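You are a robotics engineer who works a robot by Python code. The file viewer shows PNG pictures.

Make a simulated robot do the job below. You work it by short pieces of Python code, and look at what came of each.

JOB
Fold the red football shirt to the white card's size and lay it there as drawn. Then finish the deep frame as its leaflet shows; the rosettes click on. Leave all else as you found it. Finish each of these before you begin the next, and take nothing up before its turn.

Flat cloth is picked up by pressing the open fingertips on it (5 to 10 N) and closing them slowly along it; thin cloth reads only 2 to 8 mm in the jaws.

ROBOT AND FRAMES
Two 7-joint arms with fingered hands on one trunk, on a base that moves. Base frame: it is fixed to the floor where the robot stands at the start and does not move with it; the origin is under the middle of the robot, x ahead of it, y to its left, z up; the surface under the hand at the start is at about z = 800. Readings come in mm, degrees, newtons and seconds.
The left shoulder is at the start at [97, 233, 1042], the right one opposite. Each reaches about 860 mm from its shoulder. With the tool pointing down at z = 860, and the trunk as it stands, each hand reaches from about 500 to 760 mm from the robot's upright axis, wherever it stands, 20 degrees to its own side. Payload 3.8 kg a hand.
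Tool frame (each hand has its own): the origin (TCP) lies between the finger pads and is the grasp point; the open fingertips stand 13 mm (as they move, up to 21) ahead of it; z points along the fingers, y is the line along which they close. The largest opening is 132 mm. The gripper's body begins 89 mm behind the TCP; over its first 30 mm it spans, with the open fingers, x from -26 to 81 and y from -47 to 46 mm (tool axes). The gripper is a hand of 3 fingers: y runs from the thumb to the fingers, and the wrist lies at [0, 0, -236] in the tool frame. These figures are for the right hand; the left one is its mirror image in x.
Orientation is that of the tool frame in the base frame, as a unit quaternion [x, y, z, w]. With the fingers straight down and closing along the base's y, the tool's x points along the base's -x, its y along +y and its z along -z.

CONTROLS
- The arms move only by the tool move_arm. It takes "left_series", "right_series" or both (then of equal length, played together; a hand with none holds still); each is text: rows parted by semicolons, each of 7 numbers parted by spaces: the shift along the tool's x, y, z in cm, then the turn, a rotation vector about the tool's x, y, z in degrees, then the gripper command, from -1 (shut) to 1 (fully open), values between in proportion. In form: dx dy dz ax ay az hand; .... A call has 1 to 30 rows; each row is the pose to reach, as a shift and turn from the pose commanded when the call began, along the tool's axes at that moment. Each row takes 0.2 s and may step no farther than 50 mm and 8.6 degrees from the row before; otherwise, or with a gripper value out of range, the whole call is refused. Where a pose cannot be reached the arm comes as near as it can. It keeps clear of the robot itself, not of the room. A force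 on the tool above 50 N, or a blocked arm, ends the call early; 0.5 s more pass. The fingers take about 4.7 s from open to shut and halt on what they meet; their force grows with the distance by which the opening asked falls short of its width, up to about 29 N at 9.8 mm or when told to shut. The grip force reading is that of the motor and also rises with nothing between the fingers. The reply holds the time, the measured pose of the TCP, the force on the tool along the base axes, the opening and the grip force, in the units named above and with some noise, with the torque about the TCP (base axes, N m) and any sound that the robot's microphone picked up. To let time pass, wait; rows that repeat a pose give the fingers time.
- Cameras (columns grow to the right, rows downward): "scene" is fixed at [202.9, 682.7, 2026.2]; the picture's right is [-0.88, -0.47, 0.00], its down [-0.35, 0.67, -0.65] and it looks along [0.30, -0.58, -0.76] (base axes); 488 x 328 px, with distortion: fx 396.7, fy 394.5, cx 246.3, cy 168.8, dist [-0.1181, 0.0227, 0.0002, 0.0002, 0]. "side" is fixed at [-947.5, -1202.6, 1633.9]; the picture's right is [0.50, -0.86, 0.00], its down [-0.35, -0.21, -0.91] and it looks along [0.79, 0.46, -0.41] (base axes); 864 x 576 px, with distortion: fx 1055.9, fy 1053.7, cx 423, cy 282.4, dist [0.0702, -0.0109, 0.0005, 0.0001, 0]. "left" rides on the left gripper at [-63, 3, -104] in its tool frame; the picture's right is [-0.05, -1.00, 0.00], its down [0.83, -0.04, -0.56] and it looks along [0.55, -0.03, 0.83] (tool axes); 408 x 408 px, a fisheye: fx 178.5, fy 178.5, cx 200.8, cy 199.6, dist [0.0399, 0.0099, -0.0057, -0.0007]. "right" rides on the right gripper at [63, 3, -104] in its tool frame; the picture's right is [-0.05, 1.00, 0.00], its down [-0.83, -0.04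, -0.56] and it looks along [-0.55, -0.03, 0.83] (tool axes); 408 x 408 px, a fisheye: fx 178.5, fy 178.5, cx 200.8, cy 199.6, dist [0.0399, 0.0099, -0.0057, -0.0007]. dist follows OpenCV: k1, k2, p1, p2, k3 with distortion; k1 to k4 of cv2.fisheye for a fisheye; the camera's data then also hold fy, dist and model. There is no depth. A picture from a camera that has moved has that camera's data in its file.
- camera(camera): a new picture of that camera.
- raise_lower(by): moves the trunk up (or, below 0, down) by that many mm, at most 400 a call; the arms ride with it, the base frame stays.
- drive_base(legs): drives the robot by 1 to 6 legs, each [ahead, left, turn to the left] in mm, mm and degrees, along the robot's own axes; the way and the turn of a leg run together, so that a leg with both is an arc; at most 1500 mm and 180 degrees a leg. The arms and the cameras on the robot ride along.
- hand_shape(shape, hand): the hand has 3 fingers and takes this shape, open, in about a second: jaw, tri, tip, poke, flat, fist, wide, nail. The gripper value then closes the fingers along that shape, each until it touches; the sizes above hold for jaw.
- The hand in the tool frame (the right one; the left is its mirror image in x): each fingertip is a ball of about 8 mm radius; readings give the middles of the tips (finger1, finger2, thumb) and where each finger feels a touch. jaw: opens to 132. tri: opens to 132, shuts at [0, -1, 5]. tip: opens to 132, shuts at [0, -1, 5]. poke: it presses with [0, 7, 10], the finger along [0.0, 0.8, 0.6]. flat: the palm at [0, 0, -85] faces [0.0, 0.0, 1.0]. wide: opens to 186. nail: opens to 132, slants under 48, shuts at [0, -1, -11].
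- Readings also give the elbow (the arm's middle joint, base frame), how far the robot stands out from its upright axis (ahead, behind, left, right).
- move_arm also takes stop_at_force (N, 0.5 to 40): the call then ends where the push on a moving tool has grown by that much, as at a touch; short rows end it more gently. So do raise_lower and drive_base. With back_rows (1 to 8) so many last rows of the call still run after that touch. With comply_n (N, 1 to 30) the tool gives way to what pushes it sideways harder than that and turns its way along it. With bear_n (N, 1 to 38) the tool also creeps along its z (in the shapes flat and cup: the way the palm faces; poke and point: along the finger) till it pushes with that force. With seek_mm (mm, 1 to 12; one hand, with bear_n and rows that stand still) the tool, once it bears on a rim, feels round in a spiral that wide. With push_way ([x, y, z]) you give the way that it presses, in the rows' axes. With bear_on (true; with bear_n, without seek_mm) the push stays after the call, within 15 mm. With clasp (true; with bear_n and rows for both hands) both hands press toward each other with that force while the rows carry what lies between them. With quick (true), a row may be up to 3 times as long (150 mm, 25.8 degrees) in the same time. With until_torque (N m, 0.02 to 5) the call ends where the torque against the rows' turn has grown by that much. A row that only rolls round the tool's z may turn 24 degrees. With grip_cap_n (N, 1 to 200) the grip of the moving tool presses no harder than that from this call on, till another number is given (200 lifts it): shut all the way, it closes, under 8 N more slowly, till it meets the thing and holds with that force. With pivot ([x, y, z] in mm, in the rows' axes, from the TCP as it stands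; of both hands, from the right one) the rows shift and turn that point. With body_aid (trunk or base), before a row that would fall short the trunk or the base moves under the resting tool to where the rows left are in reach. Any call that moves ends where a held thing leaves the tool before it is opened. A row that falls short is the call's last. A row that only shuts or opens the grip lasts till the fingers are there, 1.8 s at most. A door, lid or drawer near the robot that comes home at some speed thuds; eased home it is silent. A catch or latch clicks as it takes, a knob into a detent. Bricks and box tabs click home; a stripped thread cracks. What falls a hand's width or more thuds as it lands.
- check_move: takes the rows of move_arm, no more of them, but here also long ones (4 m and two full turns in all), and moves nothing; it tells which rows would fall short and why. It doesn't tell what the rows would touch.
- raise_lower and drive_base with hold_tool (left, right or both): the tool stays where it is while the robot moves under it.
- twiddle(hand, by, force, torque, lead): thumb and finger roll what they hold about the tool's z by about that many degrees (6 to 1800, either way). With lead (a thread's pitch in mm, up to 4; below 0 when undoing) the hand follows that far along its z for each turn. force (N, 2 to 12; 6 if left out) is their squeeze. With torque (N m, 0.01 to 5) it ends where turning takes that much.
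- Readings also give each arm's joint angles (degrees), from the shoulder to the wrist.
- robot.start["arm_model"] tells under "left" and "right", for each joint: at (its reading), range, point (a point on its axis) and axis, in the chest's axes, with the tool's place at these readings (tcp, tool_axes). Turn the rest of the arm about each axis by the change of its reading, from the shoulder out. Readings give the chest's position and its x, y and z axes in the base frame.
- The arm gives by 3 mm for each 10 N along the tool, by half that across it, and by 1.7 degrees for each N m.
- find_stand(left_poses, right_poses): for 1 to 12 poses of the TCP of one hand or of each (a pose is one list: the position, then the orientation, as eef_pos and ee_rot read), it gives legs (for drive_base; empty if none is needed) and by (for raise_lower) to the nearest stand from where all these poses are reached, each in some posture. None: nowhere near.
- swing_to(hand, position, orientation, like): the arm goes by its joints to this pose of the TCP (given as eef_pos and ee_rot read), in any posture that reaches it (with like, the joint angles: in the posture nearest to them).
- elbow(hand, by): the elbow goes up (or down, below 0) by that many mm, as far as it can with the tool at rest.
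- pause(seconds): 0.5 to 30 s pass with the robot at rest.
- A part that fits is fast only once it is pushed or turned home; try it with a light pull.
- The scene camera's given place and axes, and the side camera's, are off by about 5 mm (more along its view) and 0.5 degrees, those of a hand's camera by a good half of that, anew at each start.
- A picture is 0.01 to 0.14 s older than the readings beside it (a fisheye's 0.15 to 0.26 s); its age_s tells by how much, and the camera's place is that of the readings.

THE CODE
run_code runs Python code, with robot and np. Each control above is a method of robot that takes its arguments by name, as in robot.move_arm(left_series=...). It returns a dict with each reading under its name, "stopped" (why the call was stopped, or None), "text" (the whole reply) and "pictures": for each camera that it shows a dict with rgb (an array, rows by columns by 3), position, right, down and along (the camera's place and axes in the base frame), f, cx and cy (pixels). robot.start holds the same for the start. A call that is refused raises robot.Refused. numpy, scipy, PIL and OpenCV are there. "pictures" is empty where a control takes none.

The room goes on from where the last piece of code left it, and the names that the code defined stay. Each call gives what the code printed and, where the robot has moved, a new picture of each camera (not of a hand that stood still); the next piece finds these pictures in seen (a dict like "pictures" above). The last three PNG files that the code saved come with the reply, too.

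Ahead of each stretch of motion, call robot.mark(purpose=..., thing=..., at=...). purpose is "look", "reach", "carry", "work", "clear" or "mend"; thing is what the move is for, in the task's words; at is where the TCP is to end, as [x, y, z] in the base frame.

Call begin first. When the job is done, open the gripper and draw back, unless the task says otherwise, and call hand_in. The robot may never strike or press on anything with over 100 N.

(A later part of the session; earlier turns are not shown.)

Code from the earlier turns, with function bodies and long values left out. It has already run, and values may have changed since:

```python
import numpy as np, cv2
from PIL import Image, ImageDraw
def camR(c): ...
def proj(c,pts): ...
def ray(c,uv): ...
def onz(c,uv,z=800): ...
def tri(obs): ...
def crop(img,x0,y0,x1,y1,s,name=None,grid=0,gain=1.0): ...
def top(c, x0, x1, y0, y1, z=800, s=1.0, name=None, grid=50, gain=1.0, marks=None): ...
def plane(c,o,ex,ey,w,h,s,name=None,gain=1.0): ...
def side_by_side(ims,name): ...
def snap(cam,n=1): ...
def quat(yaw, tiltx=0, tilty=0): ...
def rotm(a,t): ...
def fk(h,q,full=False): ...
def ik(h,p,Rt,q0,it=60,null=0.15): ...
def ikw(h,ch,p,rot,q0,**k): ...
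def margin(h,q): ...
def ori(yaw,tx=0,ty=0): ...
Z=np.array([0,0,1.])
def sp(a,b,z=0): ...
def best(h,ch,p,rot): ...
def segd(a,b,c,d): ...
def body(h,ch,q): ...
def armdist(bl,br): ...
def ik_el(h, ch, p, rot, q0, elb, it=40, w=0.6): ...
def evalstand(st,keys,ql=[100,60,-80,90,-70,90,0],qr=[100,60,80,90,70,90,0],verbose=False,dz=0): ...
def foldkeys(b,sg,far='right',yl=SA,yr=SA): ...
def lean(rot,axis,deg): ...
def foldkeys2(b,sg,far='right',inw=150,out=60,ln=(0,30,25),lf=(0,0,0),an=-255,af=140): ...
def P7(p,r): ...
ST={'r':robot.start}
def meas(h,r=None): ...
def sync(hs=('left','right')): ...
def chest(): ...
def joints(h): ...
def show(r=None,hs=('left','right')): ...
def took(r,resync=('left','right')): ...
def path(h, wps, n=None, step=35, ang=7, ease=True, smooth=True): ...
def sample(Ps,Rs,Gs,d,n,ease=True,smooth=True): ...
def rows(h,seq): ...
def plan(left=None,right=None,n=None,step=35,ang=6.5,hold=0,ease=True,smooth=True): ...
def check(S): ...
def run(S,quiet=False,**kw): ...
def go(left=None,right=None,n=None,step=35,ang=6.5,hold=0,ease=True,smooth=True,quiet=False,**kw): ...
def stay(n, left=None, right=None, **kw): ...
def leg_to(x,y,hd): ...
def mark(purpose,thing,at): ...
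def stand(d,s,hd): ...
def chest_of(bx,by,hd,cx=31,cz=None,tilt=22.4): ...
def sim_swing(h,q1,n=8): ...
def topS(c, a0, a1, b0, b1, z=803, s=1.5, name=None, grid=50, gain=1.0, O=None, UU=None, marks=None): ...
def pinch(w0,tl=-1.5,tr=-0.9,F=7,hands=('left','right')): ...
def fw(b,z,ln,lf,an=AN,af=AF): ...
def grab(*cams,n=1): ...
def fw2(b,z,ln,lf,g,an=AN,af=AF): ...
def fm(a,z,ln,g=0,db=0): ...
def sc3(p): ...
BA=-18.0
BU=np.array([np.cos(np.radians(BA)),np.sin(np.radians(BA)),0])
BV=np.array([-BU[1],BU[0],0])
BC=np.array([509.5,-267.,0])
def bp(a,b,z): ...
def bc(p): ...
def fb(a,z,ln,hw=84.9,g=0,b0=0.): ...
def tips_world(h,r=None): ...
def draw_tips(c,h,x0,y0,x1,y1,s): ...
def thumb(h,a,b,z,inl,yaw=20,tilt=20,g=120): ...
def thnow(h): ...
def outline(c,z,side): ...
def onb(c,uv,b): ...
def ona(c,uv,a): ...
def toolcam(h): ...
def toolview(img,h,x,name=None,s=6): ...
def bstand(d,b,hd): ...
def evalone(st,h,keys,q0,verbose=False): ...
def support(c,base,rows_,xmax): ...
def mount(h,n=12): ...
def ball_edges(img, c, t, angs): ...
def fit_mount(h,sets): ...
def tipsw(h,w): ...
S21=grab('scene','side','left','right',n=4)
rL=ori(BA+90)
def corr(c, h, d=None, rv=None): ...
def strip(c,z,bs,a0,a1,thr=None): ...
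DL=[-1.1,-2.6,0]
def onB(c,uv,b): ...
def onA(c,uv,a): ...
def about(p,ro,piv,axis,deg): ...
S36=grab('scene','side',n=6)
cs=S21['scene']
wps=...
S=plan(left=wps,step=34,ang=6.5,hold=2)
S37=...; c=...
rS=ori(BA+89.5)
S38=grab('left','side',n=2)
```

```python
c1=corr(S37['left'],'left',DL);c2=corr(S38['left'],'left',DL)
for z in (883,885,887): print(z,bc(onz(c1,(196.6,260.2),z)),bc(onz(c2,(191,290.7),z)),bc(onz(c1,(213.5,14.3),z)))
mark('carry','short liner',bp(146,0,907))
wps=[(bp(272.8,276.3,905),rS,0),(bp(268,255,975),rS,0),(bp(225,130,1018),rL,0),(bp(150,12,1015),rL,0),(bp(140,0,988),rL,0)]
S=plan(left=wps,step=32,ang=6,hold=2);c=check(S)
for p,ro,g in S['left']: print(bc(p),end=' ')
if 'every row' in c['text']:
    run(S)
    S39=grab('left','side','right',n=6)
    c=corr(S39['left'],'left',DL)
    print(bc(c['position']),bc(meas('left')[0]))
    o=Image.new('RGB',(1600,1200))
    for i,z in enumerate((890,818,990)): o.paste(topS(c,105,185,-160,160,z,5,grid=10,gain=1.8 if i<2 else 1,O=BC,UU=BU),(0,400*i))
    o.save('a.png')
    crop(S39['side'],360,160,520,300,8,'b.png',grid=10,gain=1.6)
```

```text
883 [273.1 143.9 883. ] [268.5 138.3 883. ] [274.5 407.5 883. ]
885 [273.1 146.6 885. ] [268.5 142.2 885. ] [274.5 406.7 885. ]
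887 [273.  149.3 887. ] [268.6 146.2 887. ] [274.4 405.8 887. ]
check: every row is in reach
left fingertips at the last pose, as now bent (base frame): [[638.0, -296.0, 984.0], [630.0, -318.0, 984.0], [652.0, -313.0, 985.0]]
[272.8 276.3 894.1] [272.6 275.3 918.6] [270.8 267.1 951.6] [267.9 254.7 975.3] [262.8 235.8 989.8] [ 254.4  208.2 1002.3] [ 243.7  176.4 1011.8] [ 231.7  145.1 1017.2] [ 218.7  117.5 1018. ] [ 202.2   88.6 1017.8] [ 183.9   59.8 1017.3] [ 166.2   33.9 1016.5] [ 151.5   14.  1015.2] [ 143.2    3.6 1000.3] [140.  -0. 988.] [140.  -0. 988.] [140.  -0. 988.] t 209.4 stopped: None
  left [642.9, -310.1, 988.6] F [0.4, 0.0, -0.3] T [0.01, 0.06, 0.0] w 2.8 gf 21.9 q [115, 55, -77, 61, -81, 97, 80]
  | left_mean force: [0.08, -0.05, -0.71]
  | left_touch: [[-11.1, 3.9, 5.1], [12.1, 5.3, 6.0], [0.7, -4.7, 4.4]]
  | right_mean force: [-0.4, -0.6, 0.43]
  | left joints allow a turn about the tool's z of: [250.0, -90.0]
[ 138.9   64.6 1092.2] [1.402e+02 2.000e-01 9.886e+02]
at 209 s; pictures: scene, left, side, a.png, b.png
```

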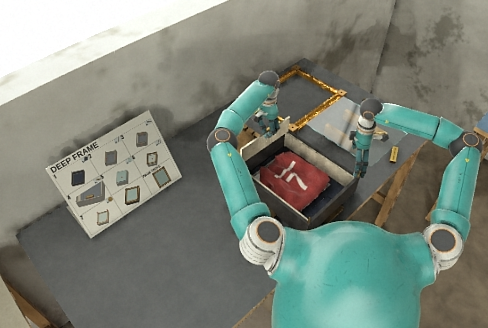

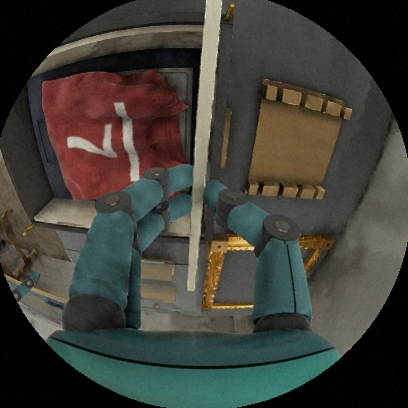

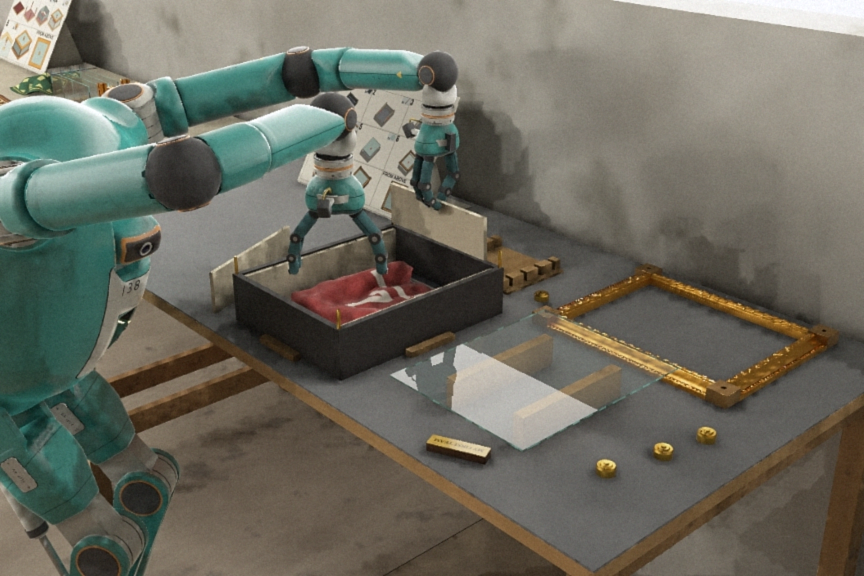

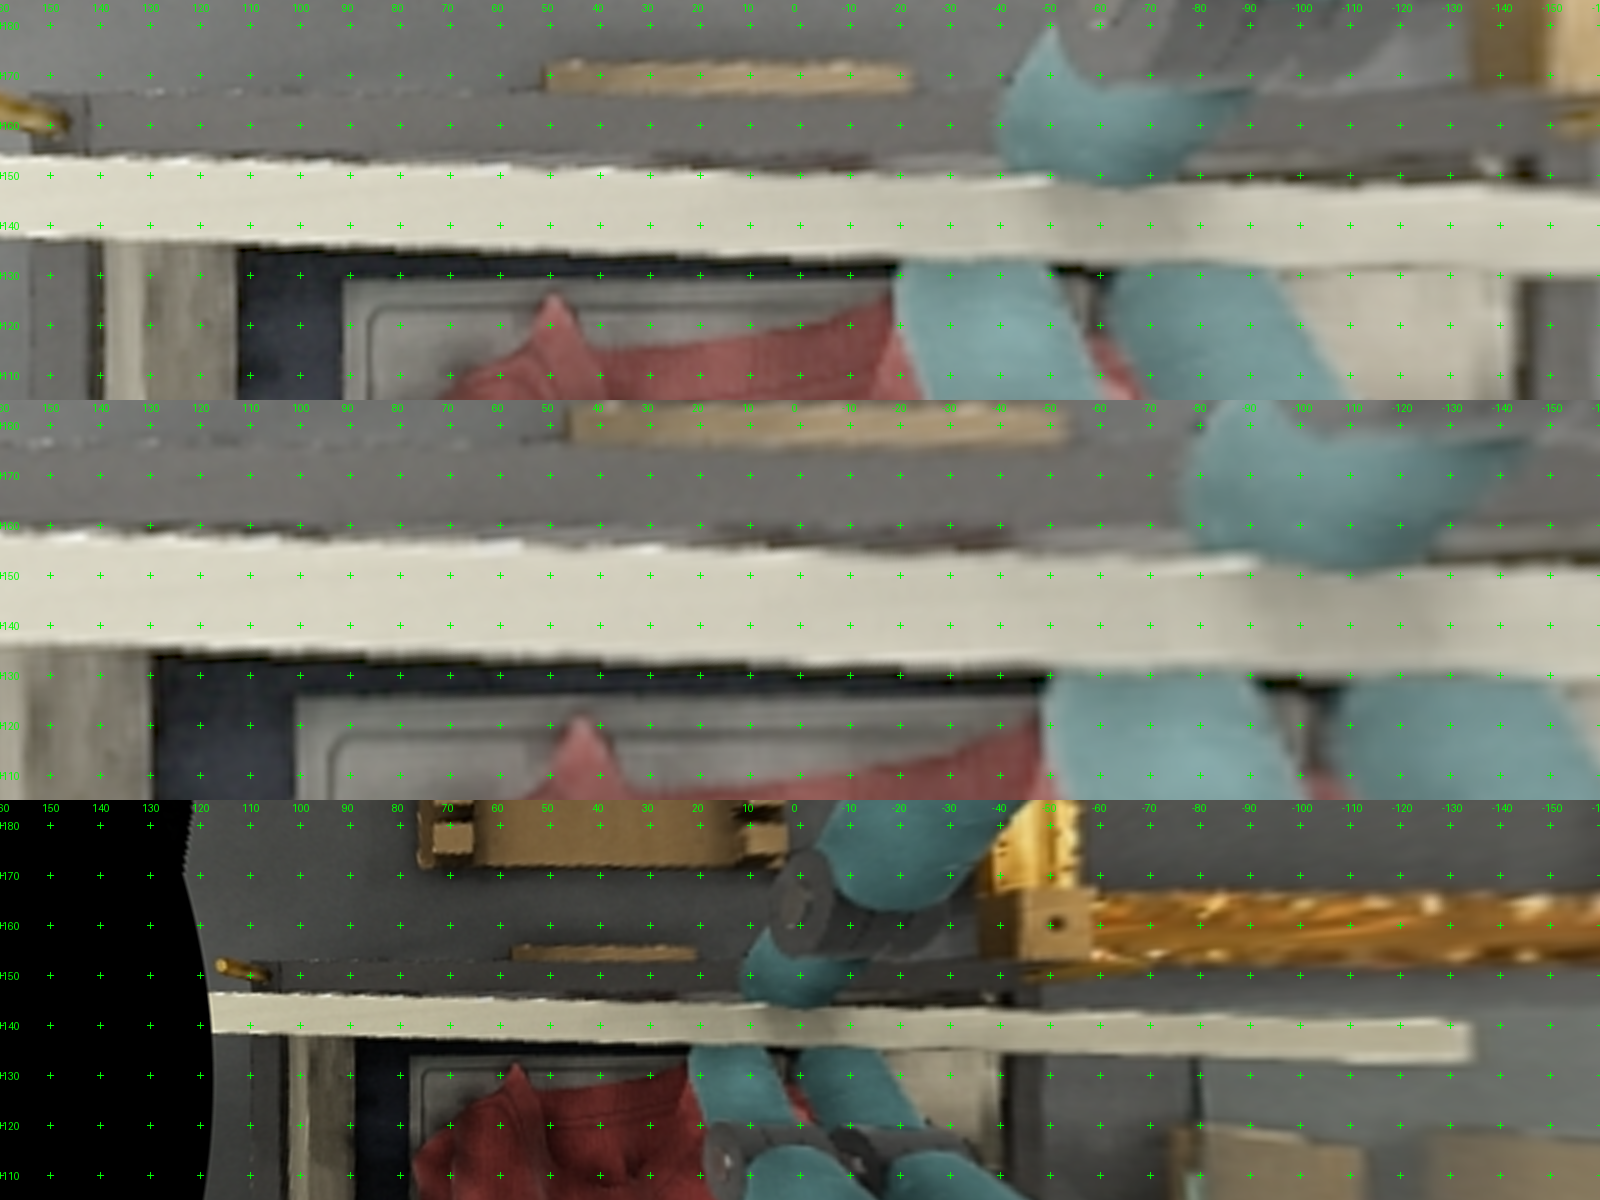

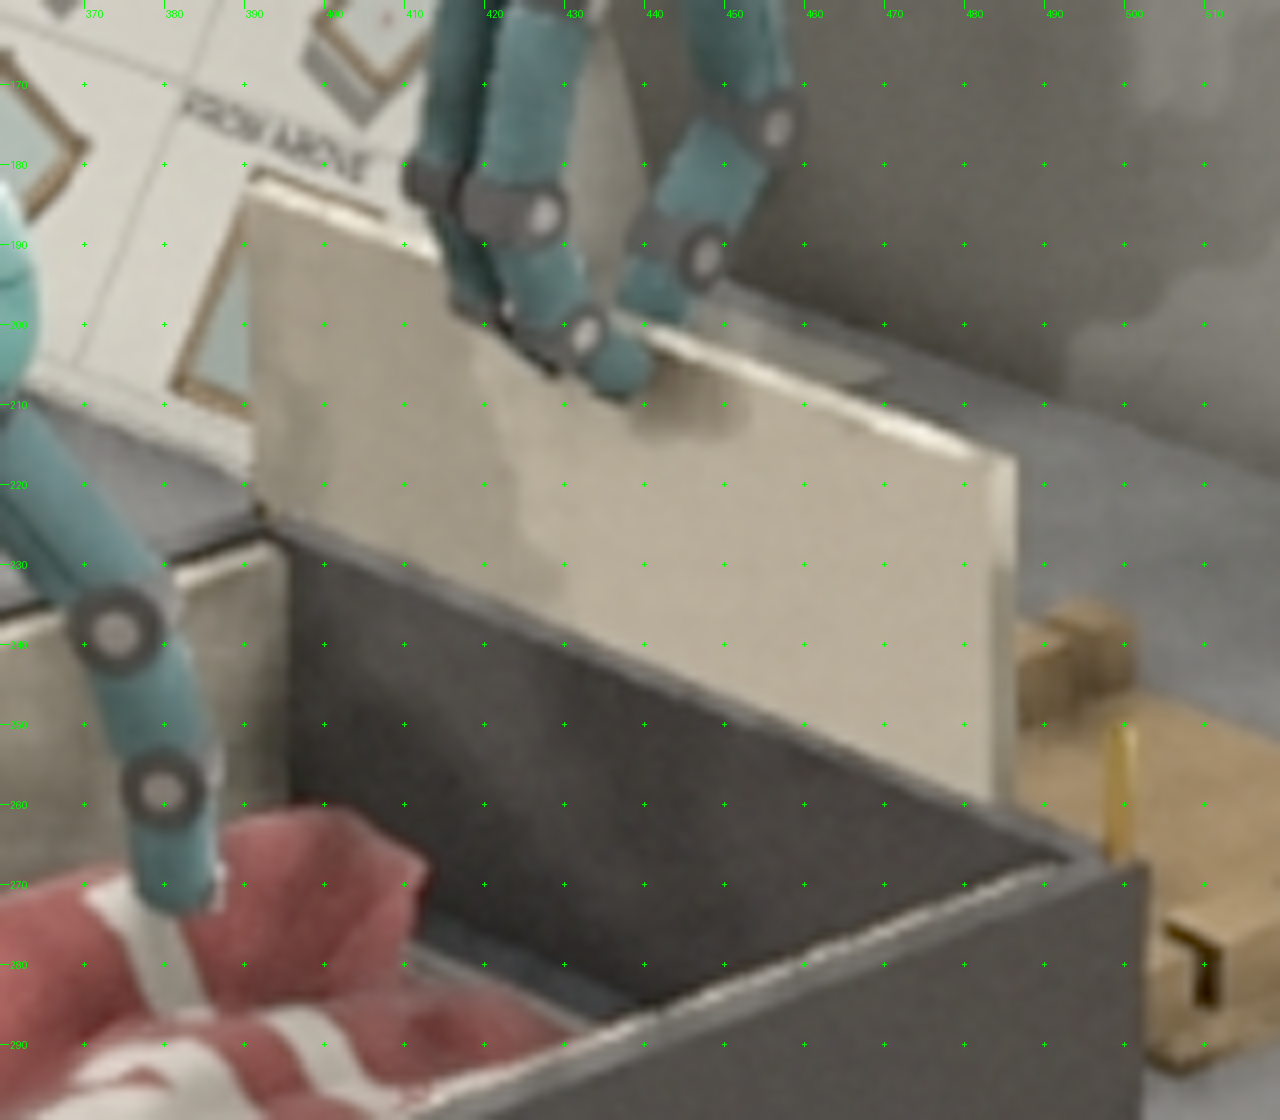

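```python
cs=S39['side']
print(onA(cs,(391.3,222.5),131.3),onA(cs,(483.7,259),125.5),onA(cs,(390.8,184),131.3),onA(cs,(483.3,217.5),125.5))
rS=ori(BA+91.3);rT=lean(rS,BU,-5)
run({'left':[(bp(142,1.5,986),lean(ori(BA+90.7),BU,-2.5),0),(bp(144,3,979),rT,0),(bp(145,4,971),rT,0)]},quiet=True);show(hs=('left',))
r=run({'left':[(bp(145,b,971),rT,0) for b in (5.5,7,8,9,10,11,12,13,14)]},stop_at_force=1.2)
print(bc(meas('left')[0]))
S40=grab('left','side',n=4)
c=corr(S40['left'],'left',DL)
o=Image.new('RGB',(1600,1300))
o.paste(topS(c,105,185,-160,160,893,5,grid=10,gain=1.8,O=BC,UU=BU),(0,0))
o.paste(crop(S40['side'],360,180,520,290,8,grid=10,gain=1.6),(0,400));o.save('a.png')
```

```text
[131.3 123.1 902.9] [ 125.5 -135.4  909.3] [131.3 123.  981.3] [ 125.5 -131.8  986.3]
t 210.4 stopped: None
  left [649.0, -307.7, 972.0] F [0.4, 0.1, -0.2] T [0.0, 0.06, -0.01] w 2.8 gf 21.7 q [112, 60, -75, 68, -81, 90, 82]
  | left_touch: [[-10.8, 4.1, 5.2], [12.6, 5.1, 4.9], [-0.2, -3.9, 4.0]]
  | left joints allow a turn about the tool's z of: [250.0, -90.0]
** ended off plan
t 212.5 stopped: stopped in row 8 (left hand): the force on the tool changed by as much as was asked; the commanded pose now lies on the row's line, as far along as the tool got
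  left [650.8, -301.2, 971.5] F [0.1, -0.9, 0.1] T [-0.01, 0.07, -0.01] w 2.6 gf 21.7 q [111, 61, -75, 70, -81, 90, 83]
  | left_touch: [[-11.6, 3.7, 4.7], [12.6, 3.7, 3.6], [-0.4, -3.8, 3.5]]
  | left joints allow a turn about the tool's z of: [250.0, -90.0]
  | stopped in row 8 (left hand): the force on the tool changed by as much as was asked; the commanded pose now lies on the row's line, as far along as the tool got
[145.   11.1 971.5]
at 212 s; pictures: scene, left, side, a.png
```

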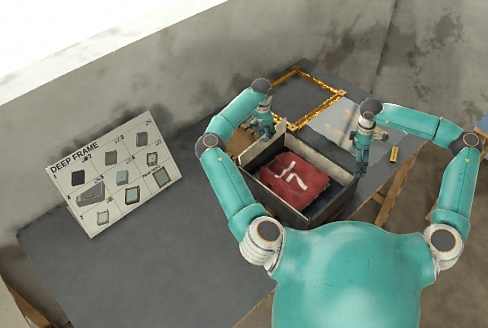

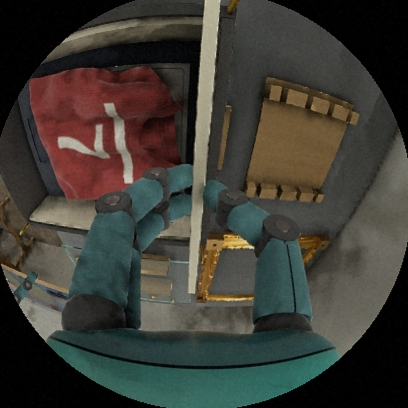

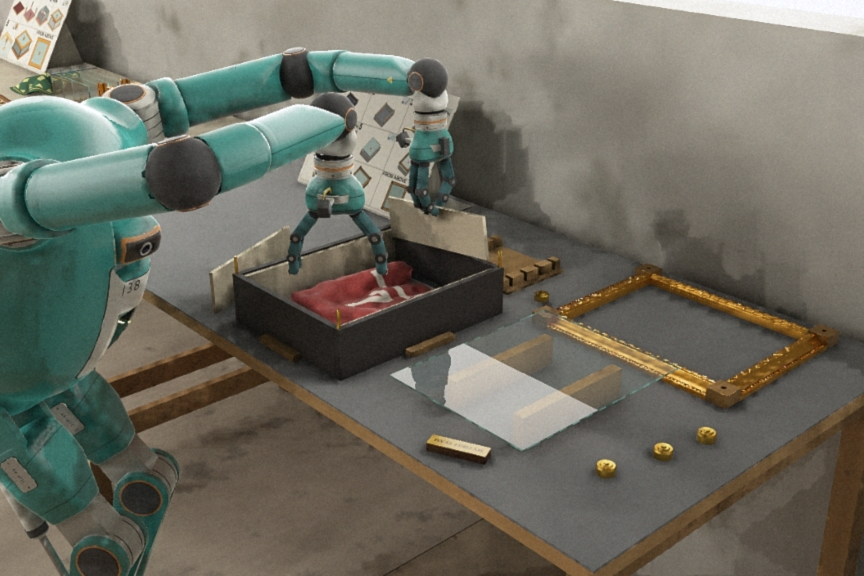

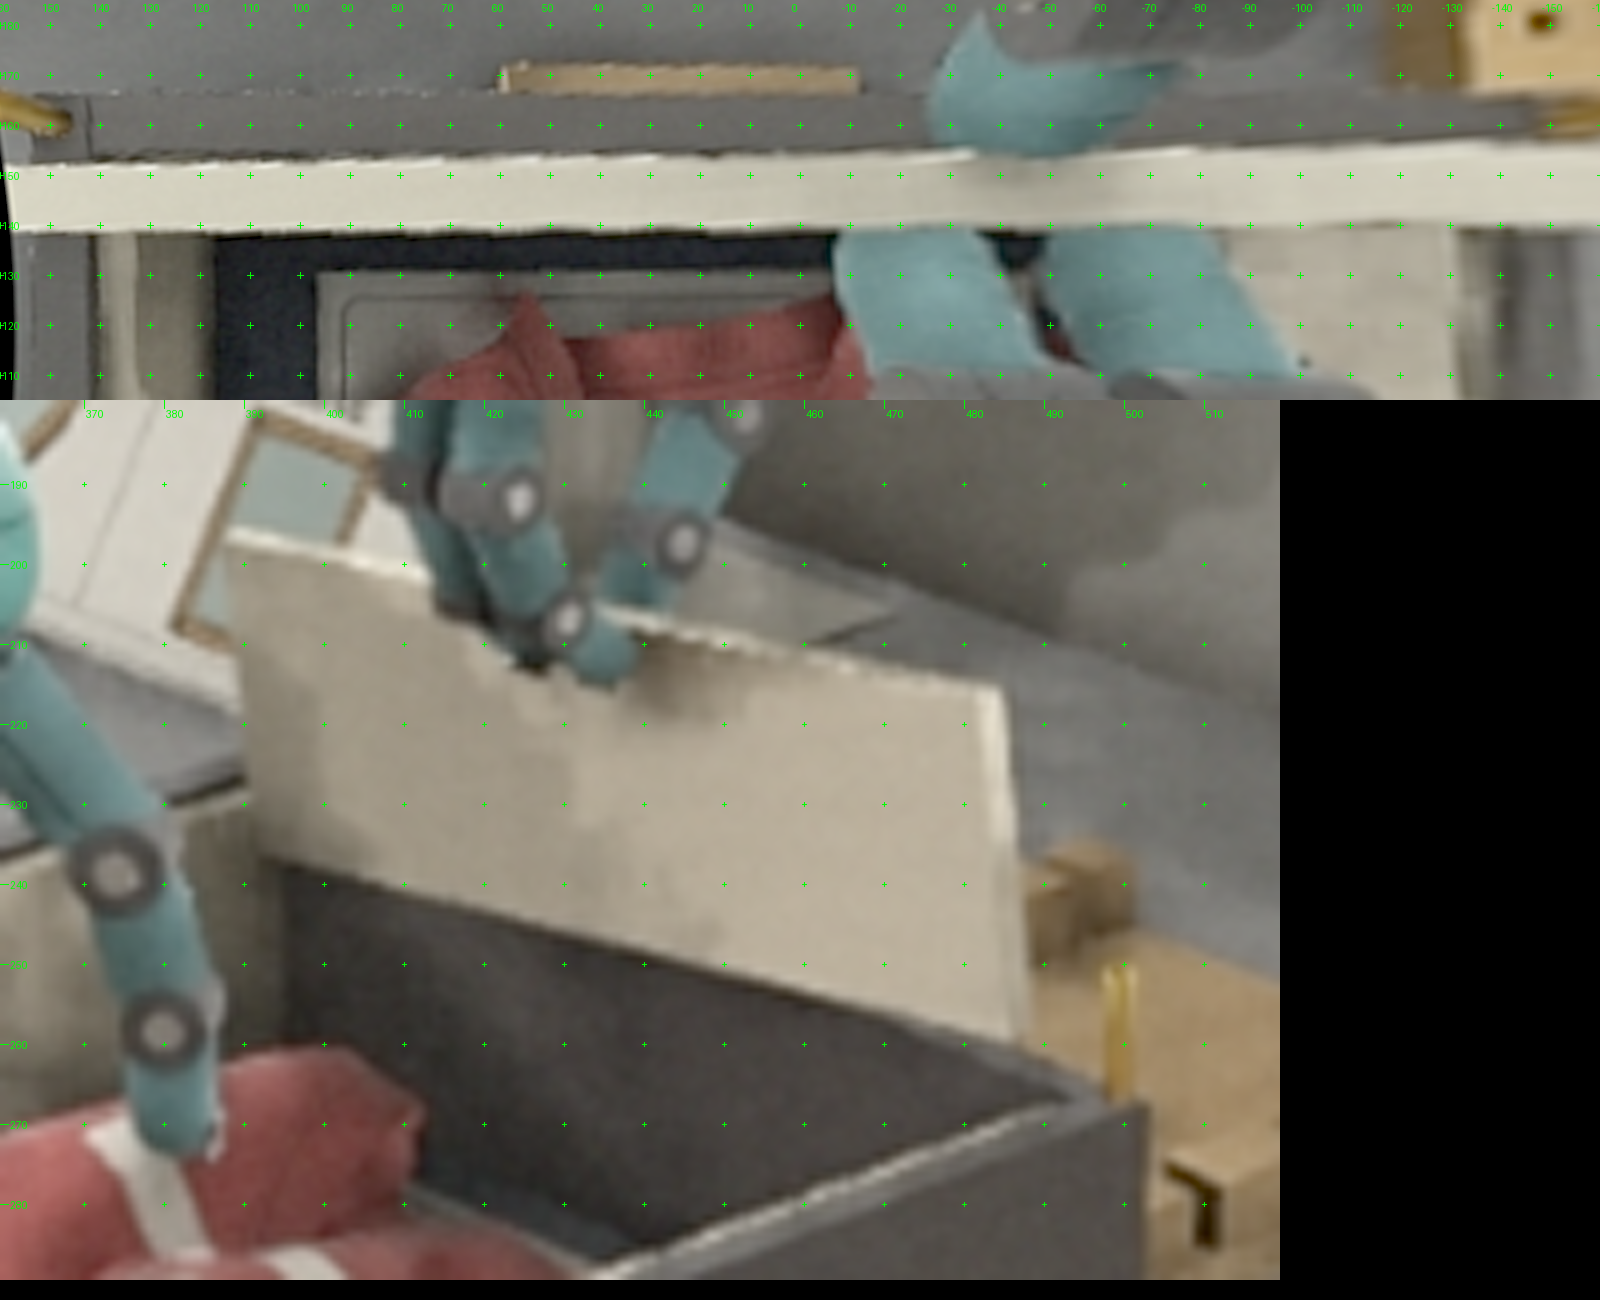

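```python
p0=bp(145,10.3,971.3);piv=p0+121.5*BV-79.5*Z
seq=[]
for d in (1.5,3,4.6,6.2):
    p,ro=about(p0,rT,piv,BU,d);seq.append((p,ro,0))
rF=lean(seq[-1][1],Z,-0.2);pf=bc(seq[-1][0]);b1=pf[1]-1.1;print(pf)
rF2=lean(rF,BV,-1.5)
zs=list(np.arange(pf[2]-5,913,-5))+[911]
for i,z in enumerate(zs):
    f=np.clip((950-z)/39,0,1);seq.append((bp(145+1.0*f,b1,z),lean(rF,BV,-1.5*f),0))
seq+=[(bp(a,b1,910.5),rF2,0) for a in (147,148,149,150,151,152,153)]
r=run({'left':seq},stop_at_force=1.2)
print(bc(meas('left')[0]))
S41=grab('left','side','right',n=4)
c=corr(S41['left'],'left',DL)
o=Image.new('RGB',(1600,1300))
o.paste(topS(c,105,185,-160,160,895,5,grid=10,gain=1.8,O=BC,UU=BU),(0,0))
o.paste(crop(S41['side'],360,190,520,300,8,grid=10,gain=1.6),(0,400));o.save('a.png')
```

```text
[145.    2.4 957.7]
** ended off plan
t 216.5 stopped: stopped in row 17 (left hand): the force on the tool changed by as much as was asked; the commanded pose now lies on the row's line, as far along as the tool got
  left [650.7, -311.4, 910.7] F [-0.4, 0.3, -0.4] T [-0.01, 0.09, -0.02] w 2.6 gf 22.3 q [108, 54, -79, 63, -85, 90, 82]
  | left_touch: [[-10.9, 2.8, 5.0], [12.4, 5.2, 4.9], [0.4, -4.0, 4.2]]
  | left joints allow a turn about the tool's z of: [250.0, -90.0]
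  | stopped in row 17 (left hand): the force on the tool changed by as much as was asked; the commanded pose now lies on the row's line, as far along as the tool got
[148.    1.4 910.7]
at 216 s; pictures: scene, left, side, a.png
```

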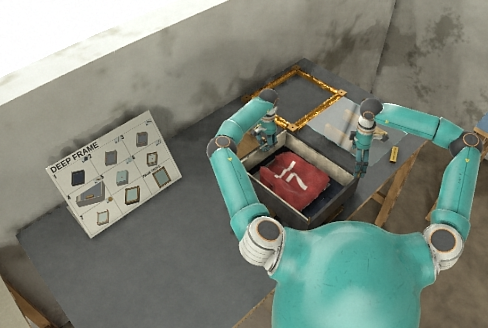

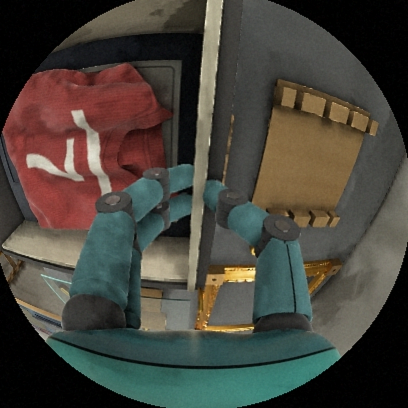

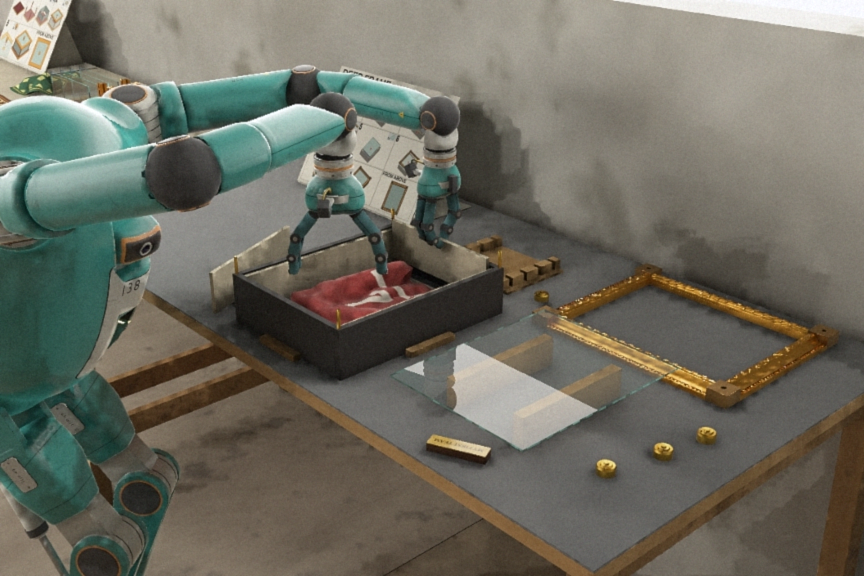

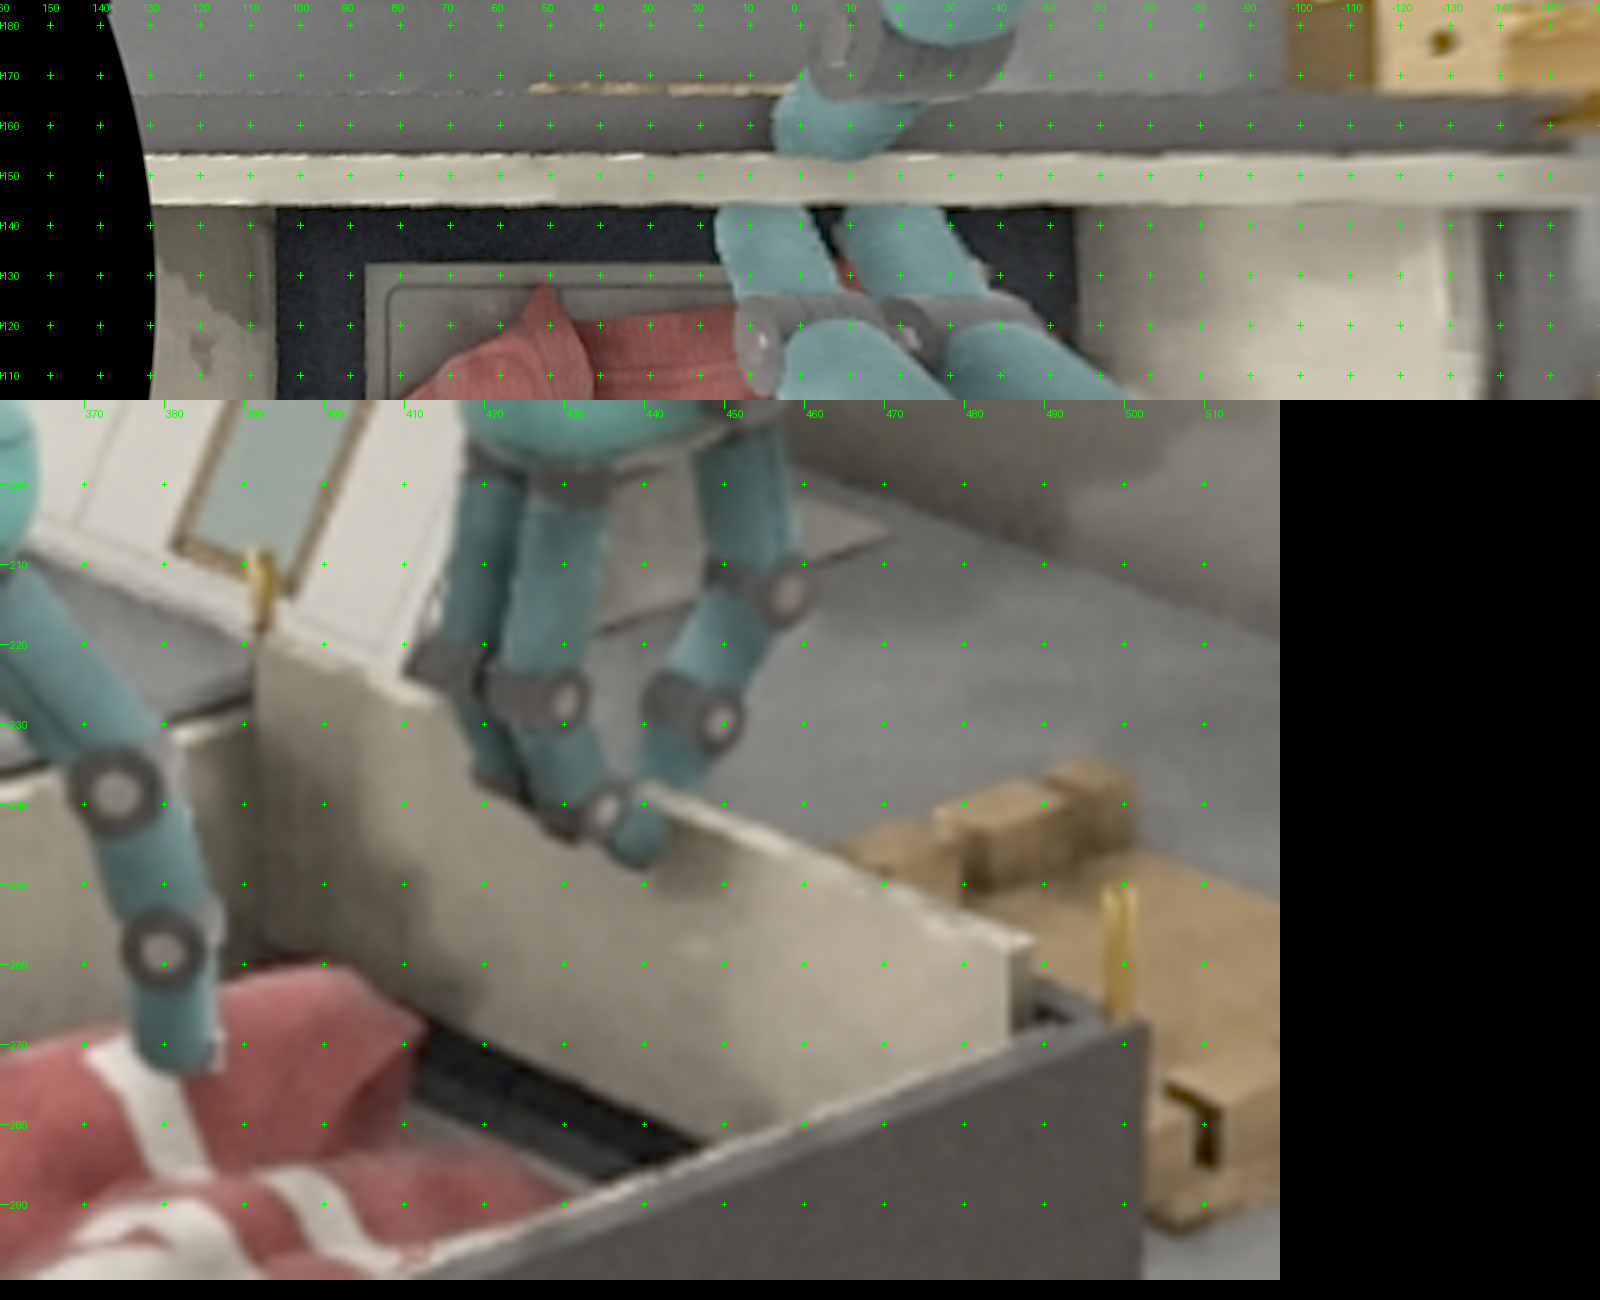

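```python
r=run({'left':[(bp(149,b1,909),rF2,0)]+[(bp(149,b1,909),rF2,16)]*3})
S42=grab('left','side','right','scene',n=4)
c=corr(S42['left'],'left',DL)
o=Image.new('RGB',(1600,1300))
o.paste(topS(c,105,185,-160,160,892,5,grid=10,gain=1.8,O=BC,UU=BU),(0,0))
o.paste(crop(S42['side'],360,190,520,300,8,grid=10,gain=1.6),(0,400));o.save('a.png')
side_by_side([crop(S42['side'],195,215,305,325,8,grid=10,gain=1.3),crop(S21['scene'],220,200,320,260,8,grid=10,gain=1.1)],'b.png')
```

```text
t 218.1 stopped: None
  left [651.3, -312.0, 909.4] F [0.3, 0.1, 0.4] T [-0.02, 0.05, -0.01] w 15.8 gf 0.1 q [108, 54, -79, 63, -85, 90, 82]
  | left_mean force: [0.24, 0.16, 0.36]
  | right_mean force: [-0.66, -0.41, 0.4]
  | left joints allow a turn about the tool's z of: [250.0, -90.0]
at 218 s; pictures: scene, left, side, a.png, b.png
```

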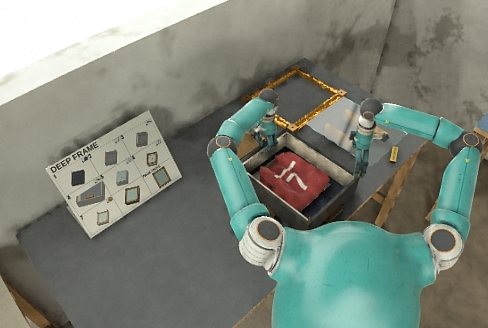

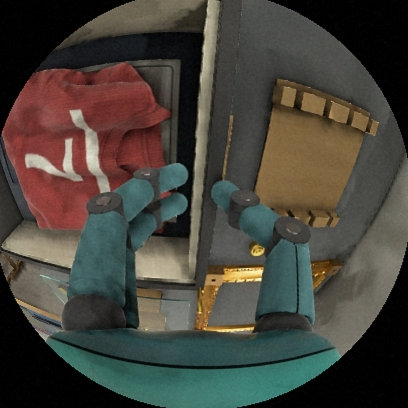

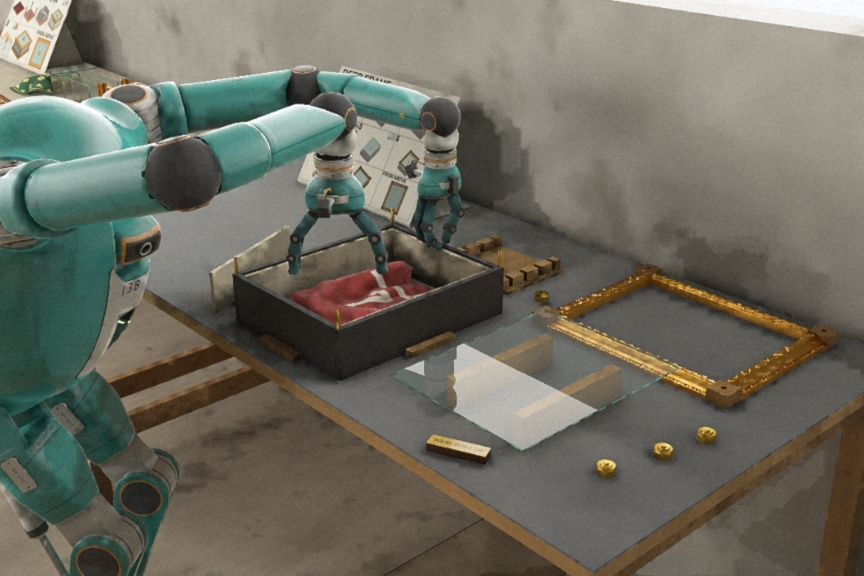

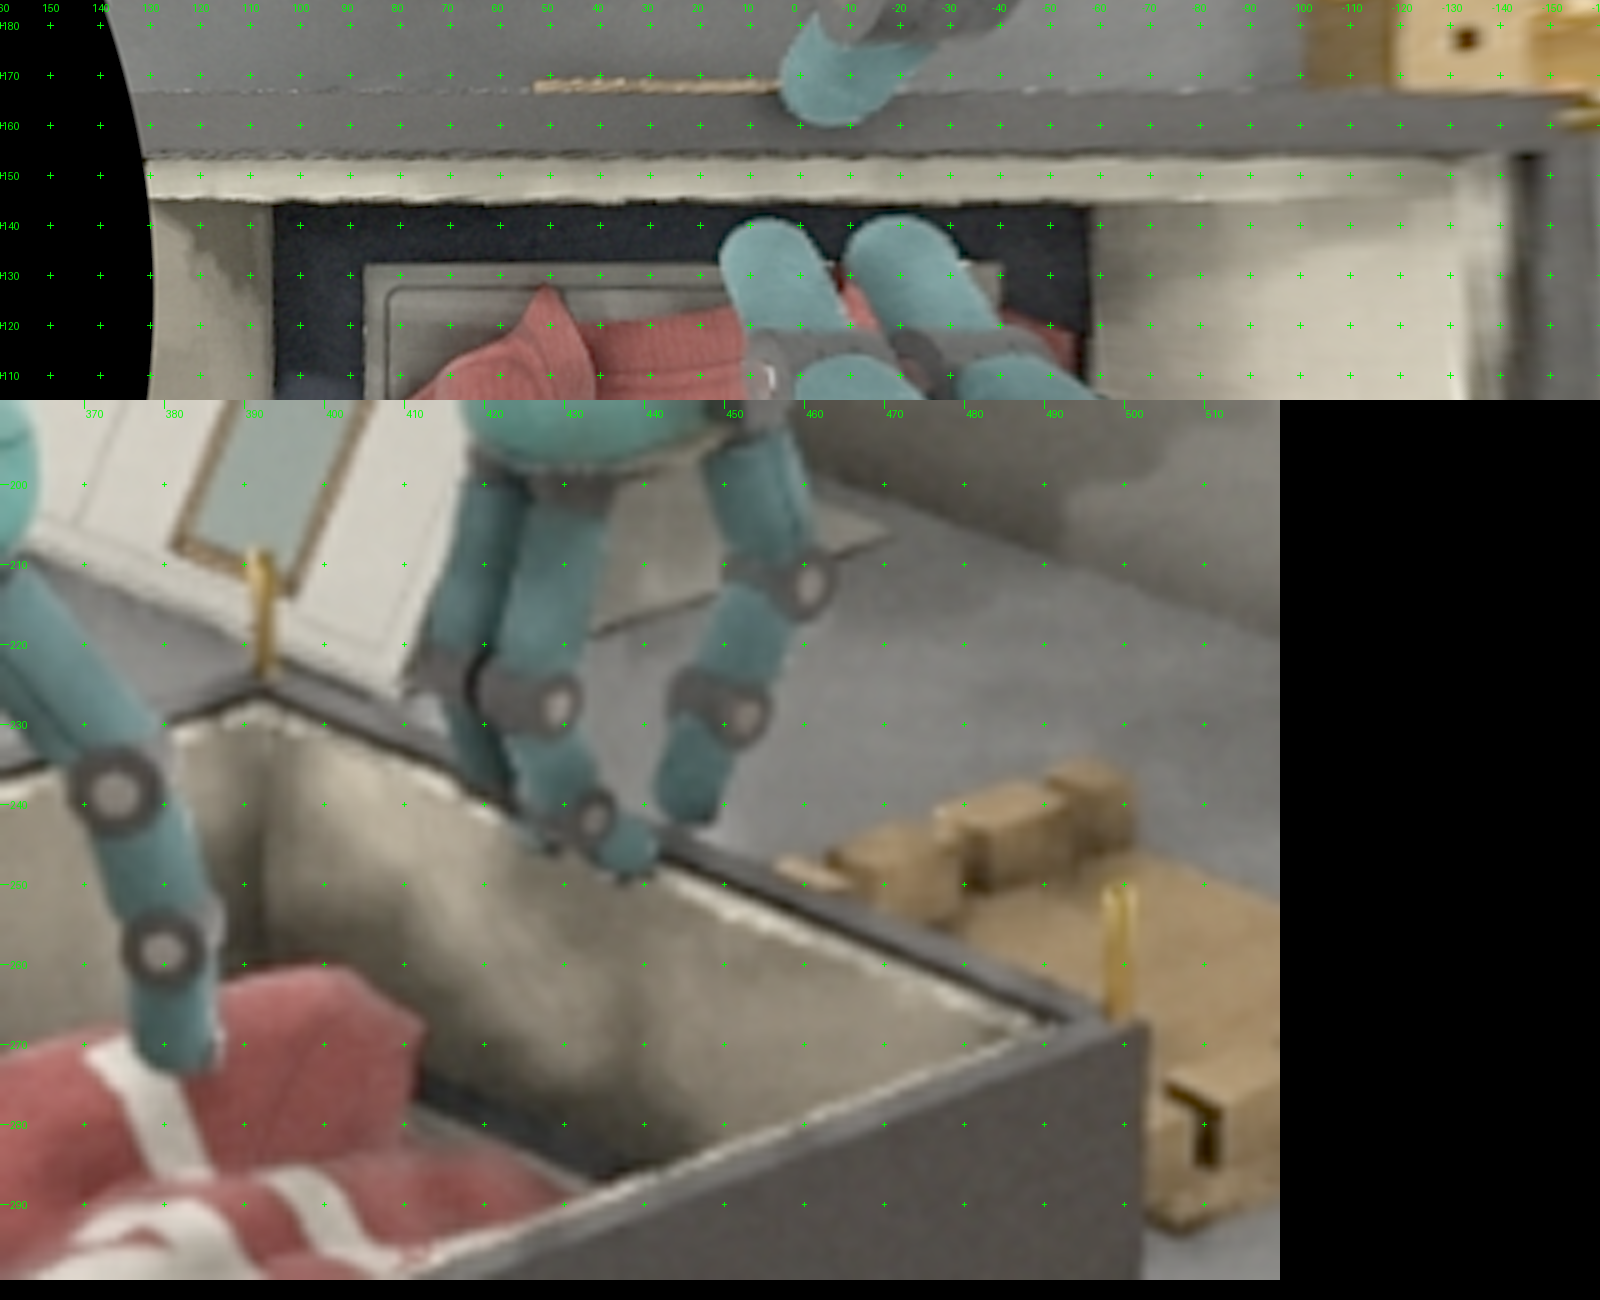

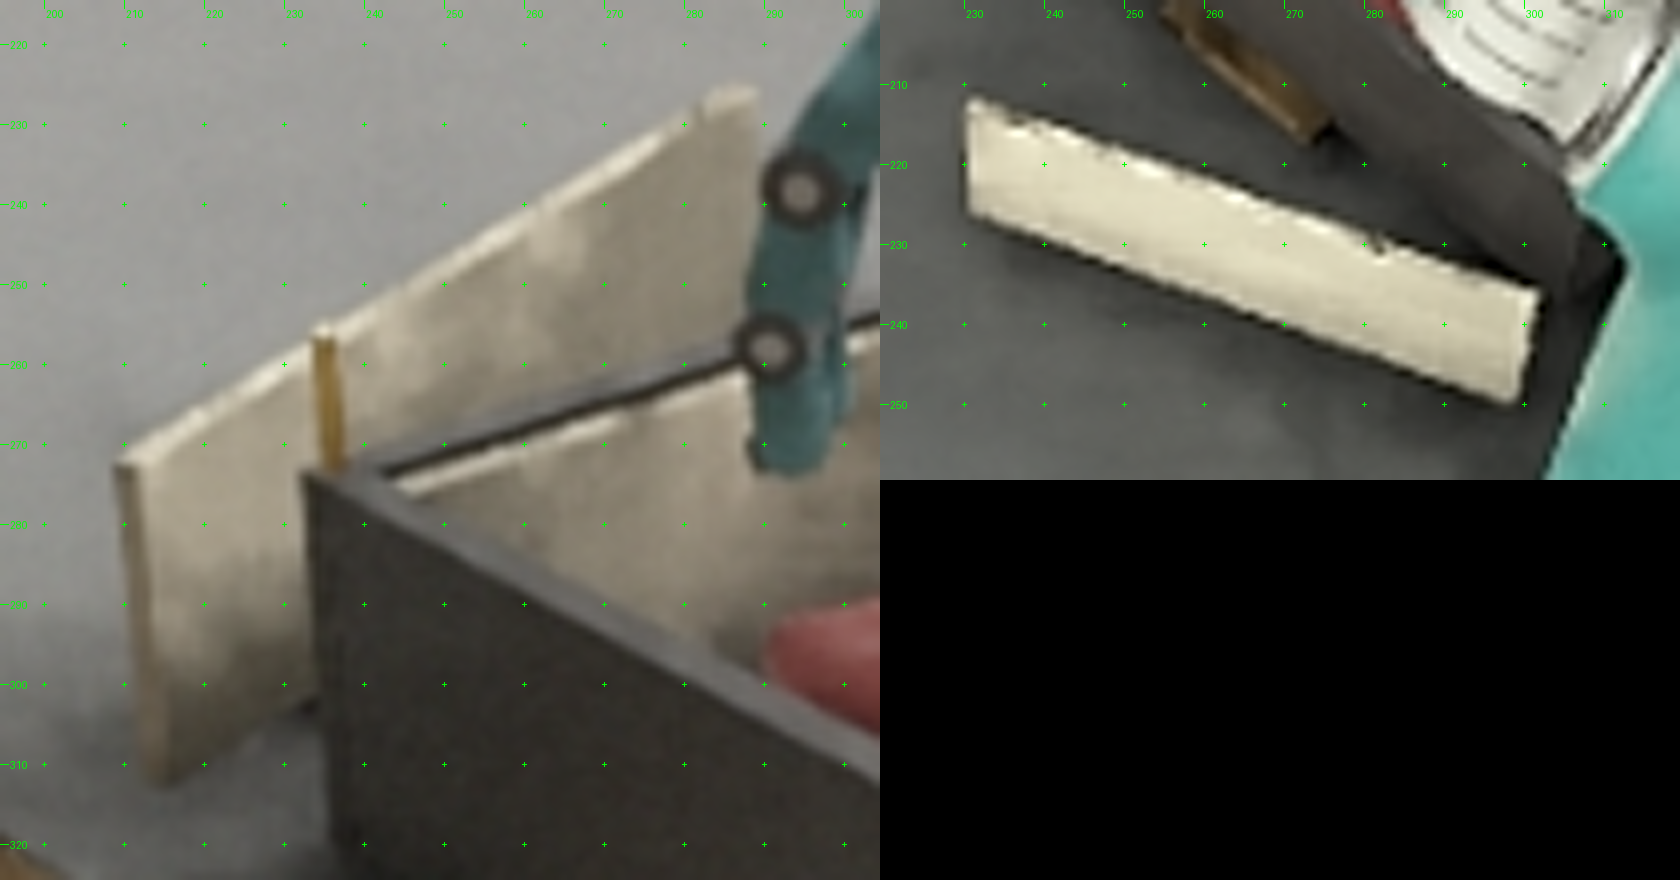

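```python
S43=grab('side','scene',n=10)
crop(S43['side'],380,290,700,490,5,'a.png',grid=10,gain=1.2)
crop(S43['side'],520,245,850,425,5,'b.png',grid=10,gain=1.2)
crop(S21['scene'],230,50,420,180,8,'c.png',grid=10,gain=1.1)
```

```text
at 218 s; pictures: a.png, b.png, c.png
```

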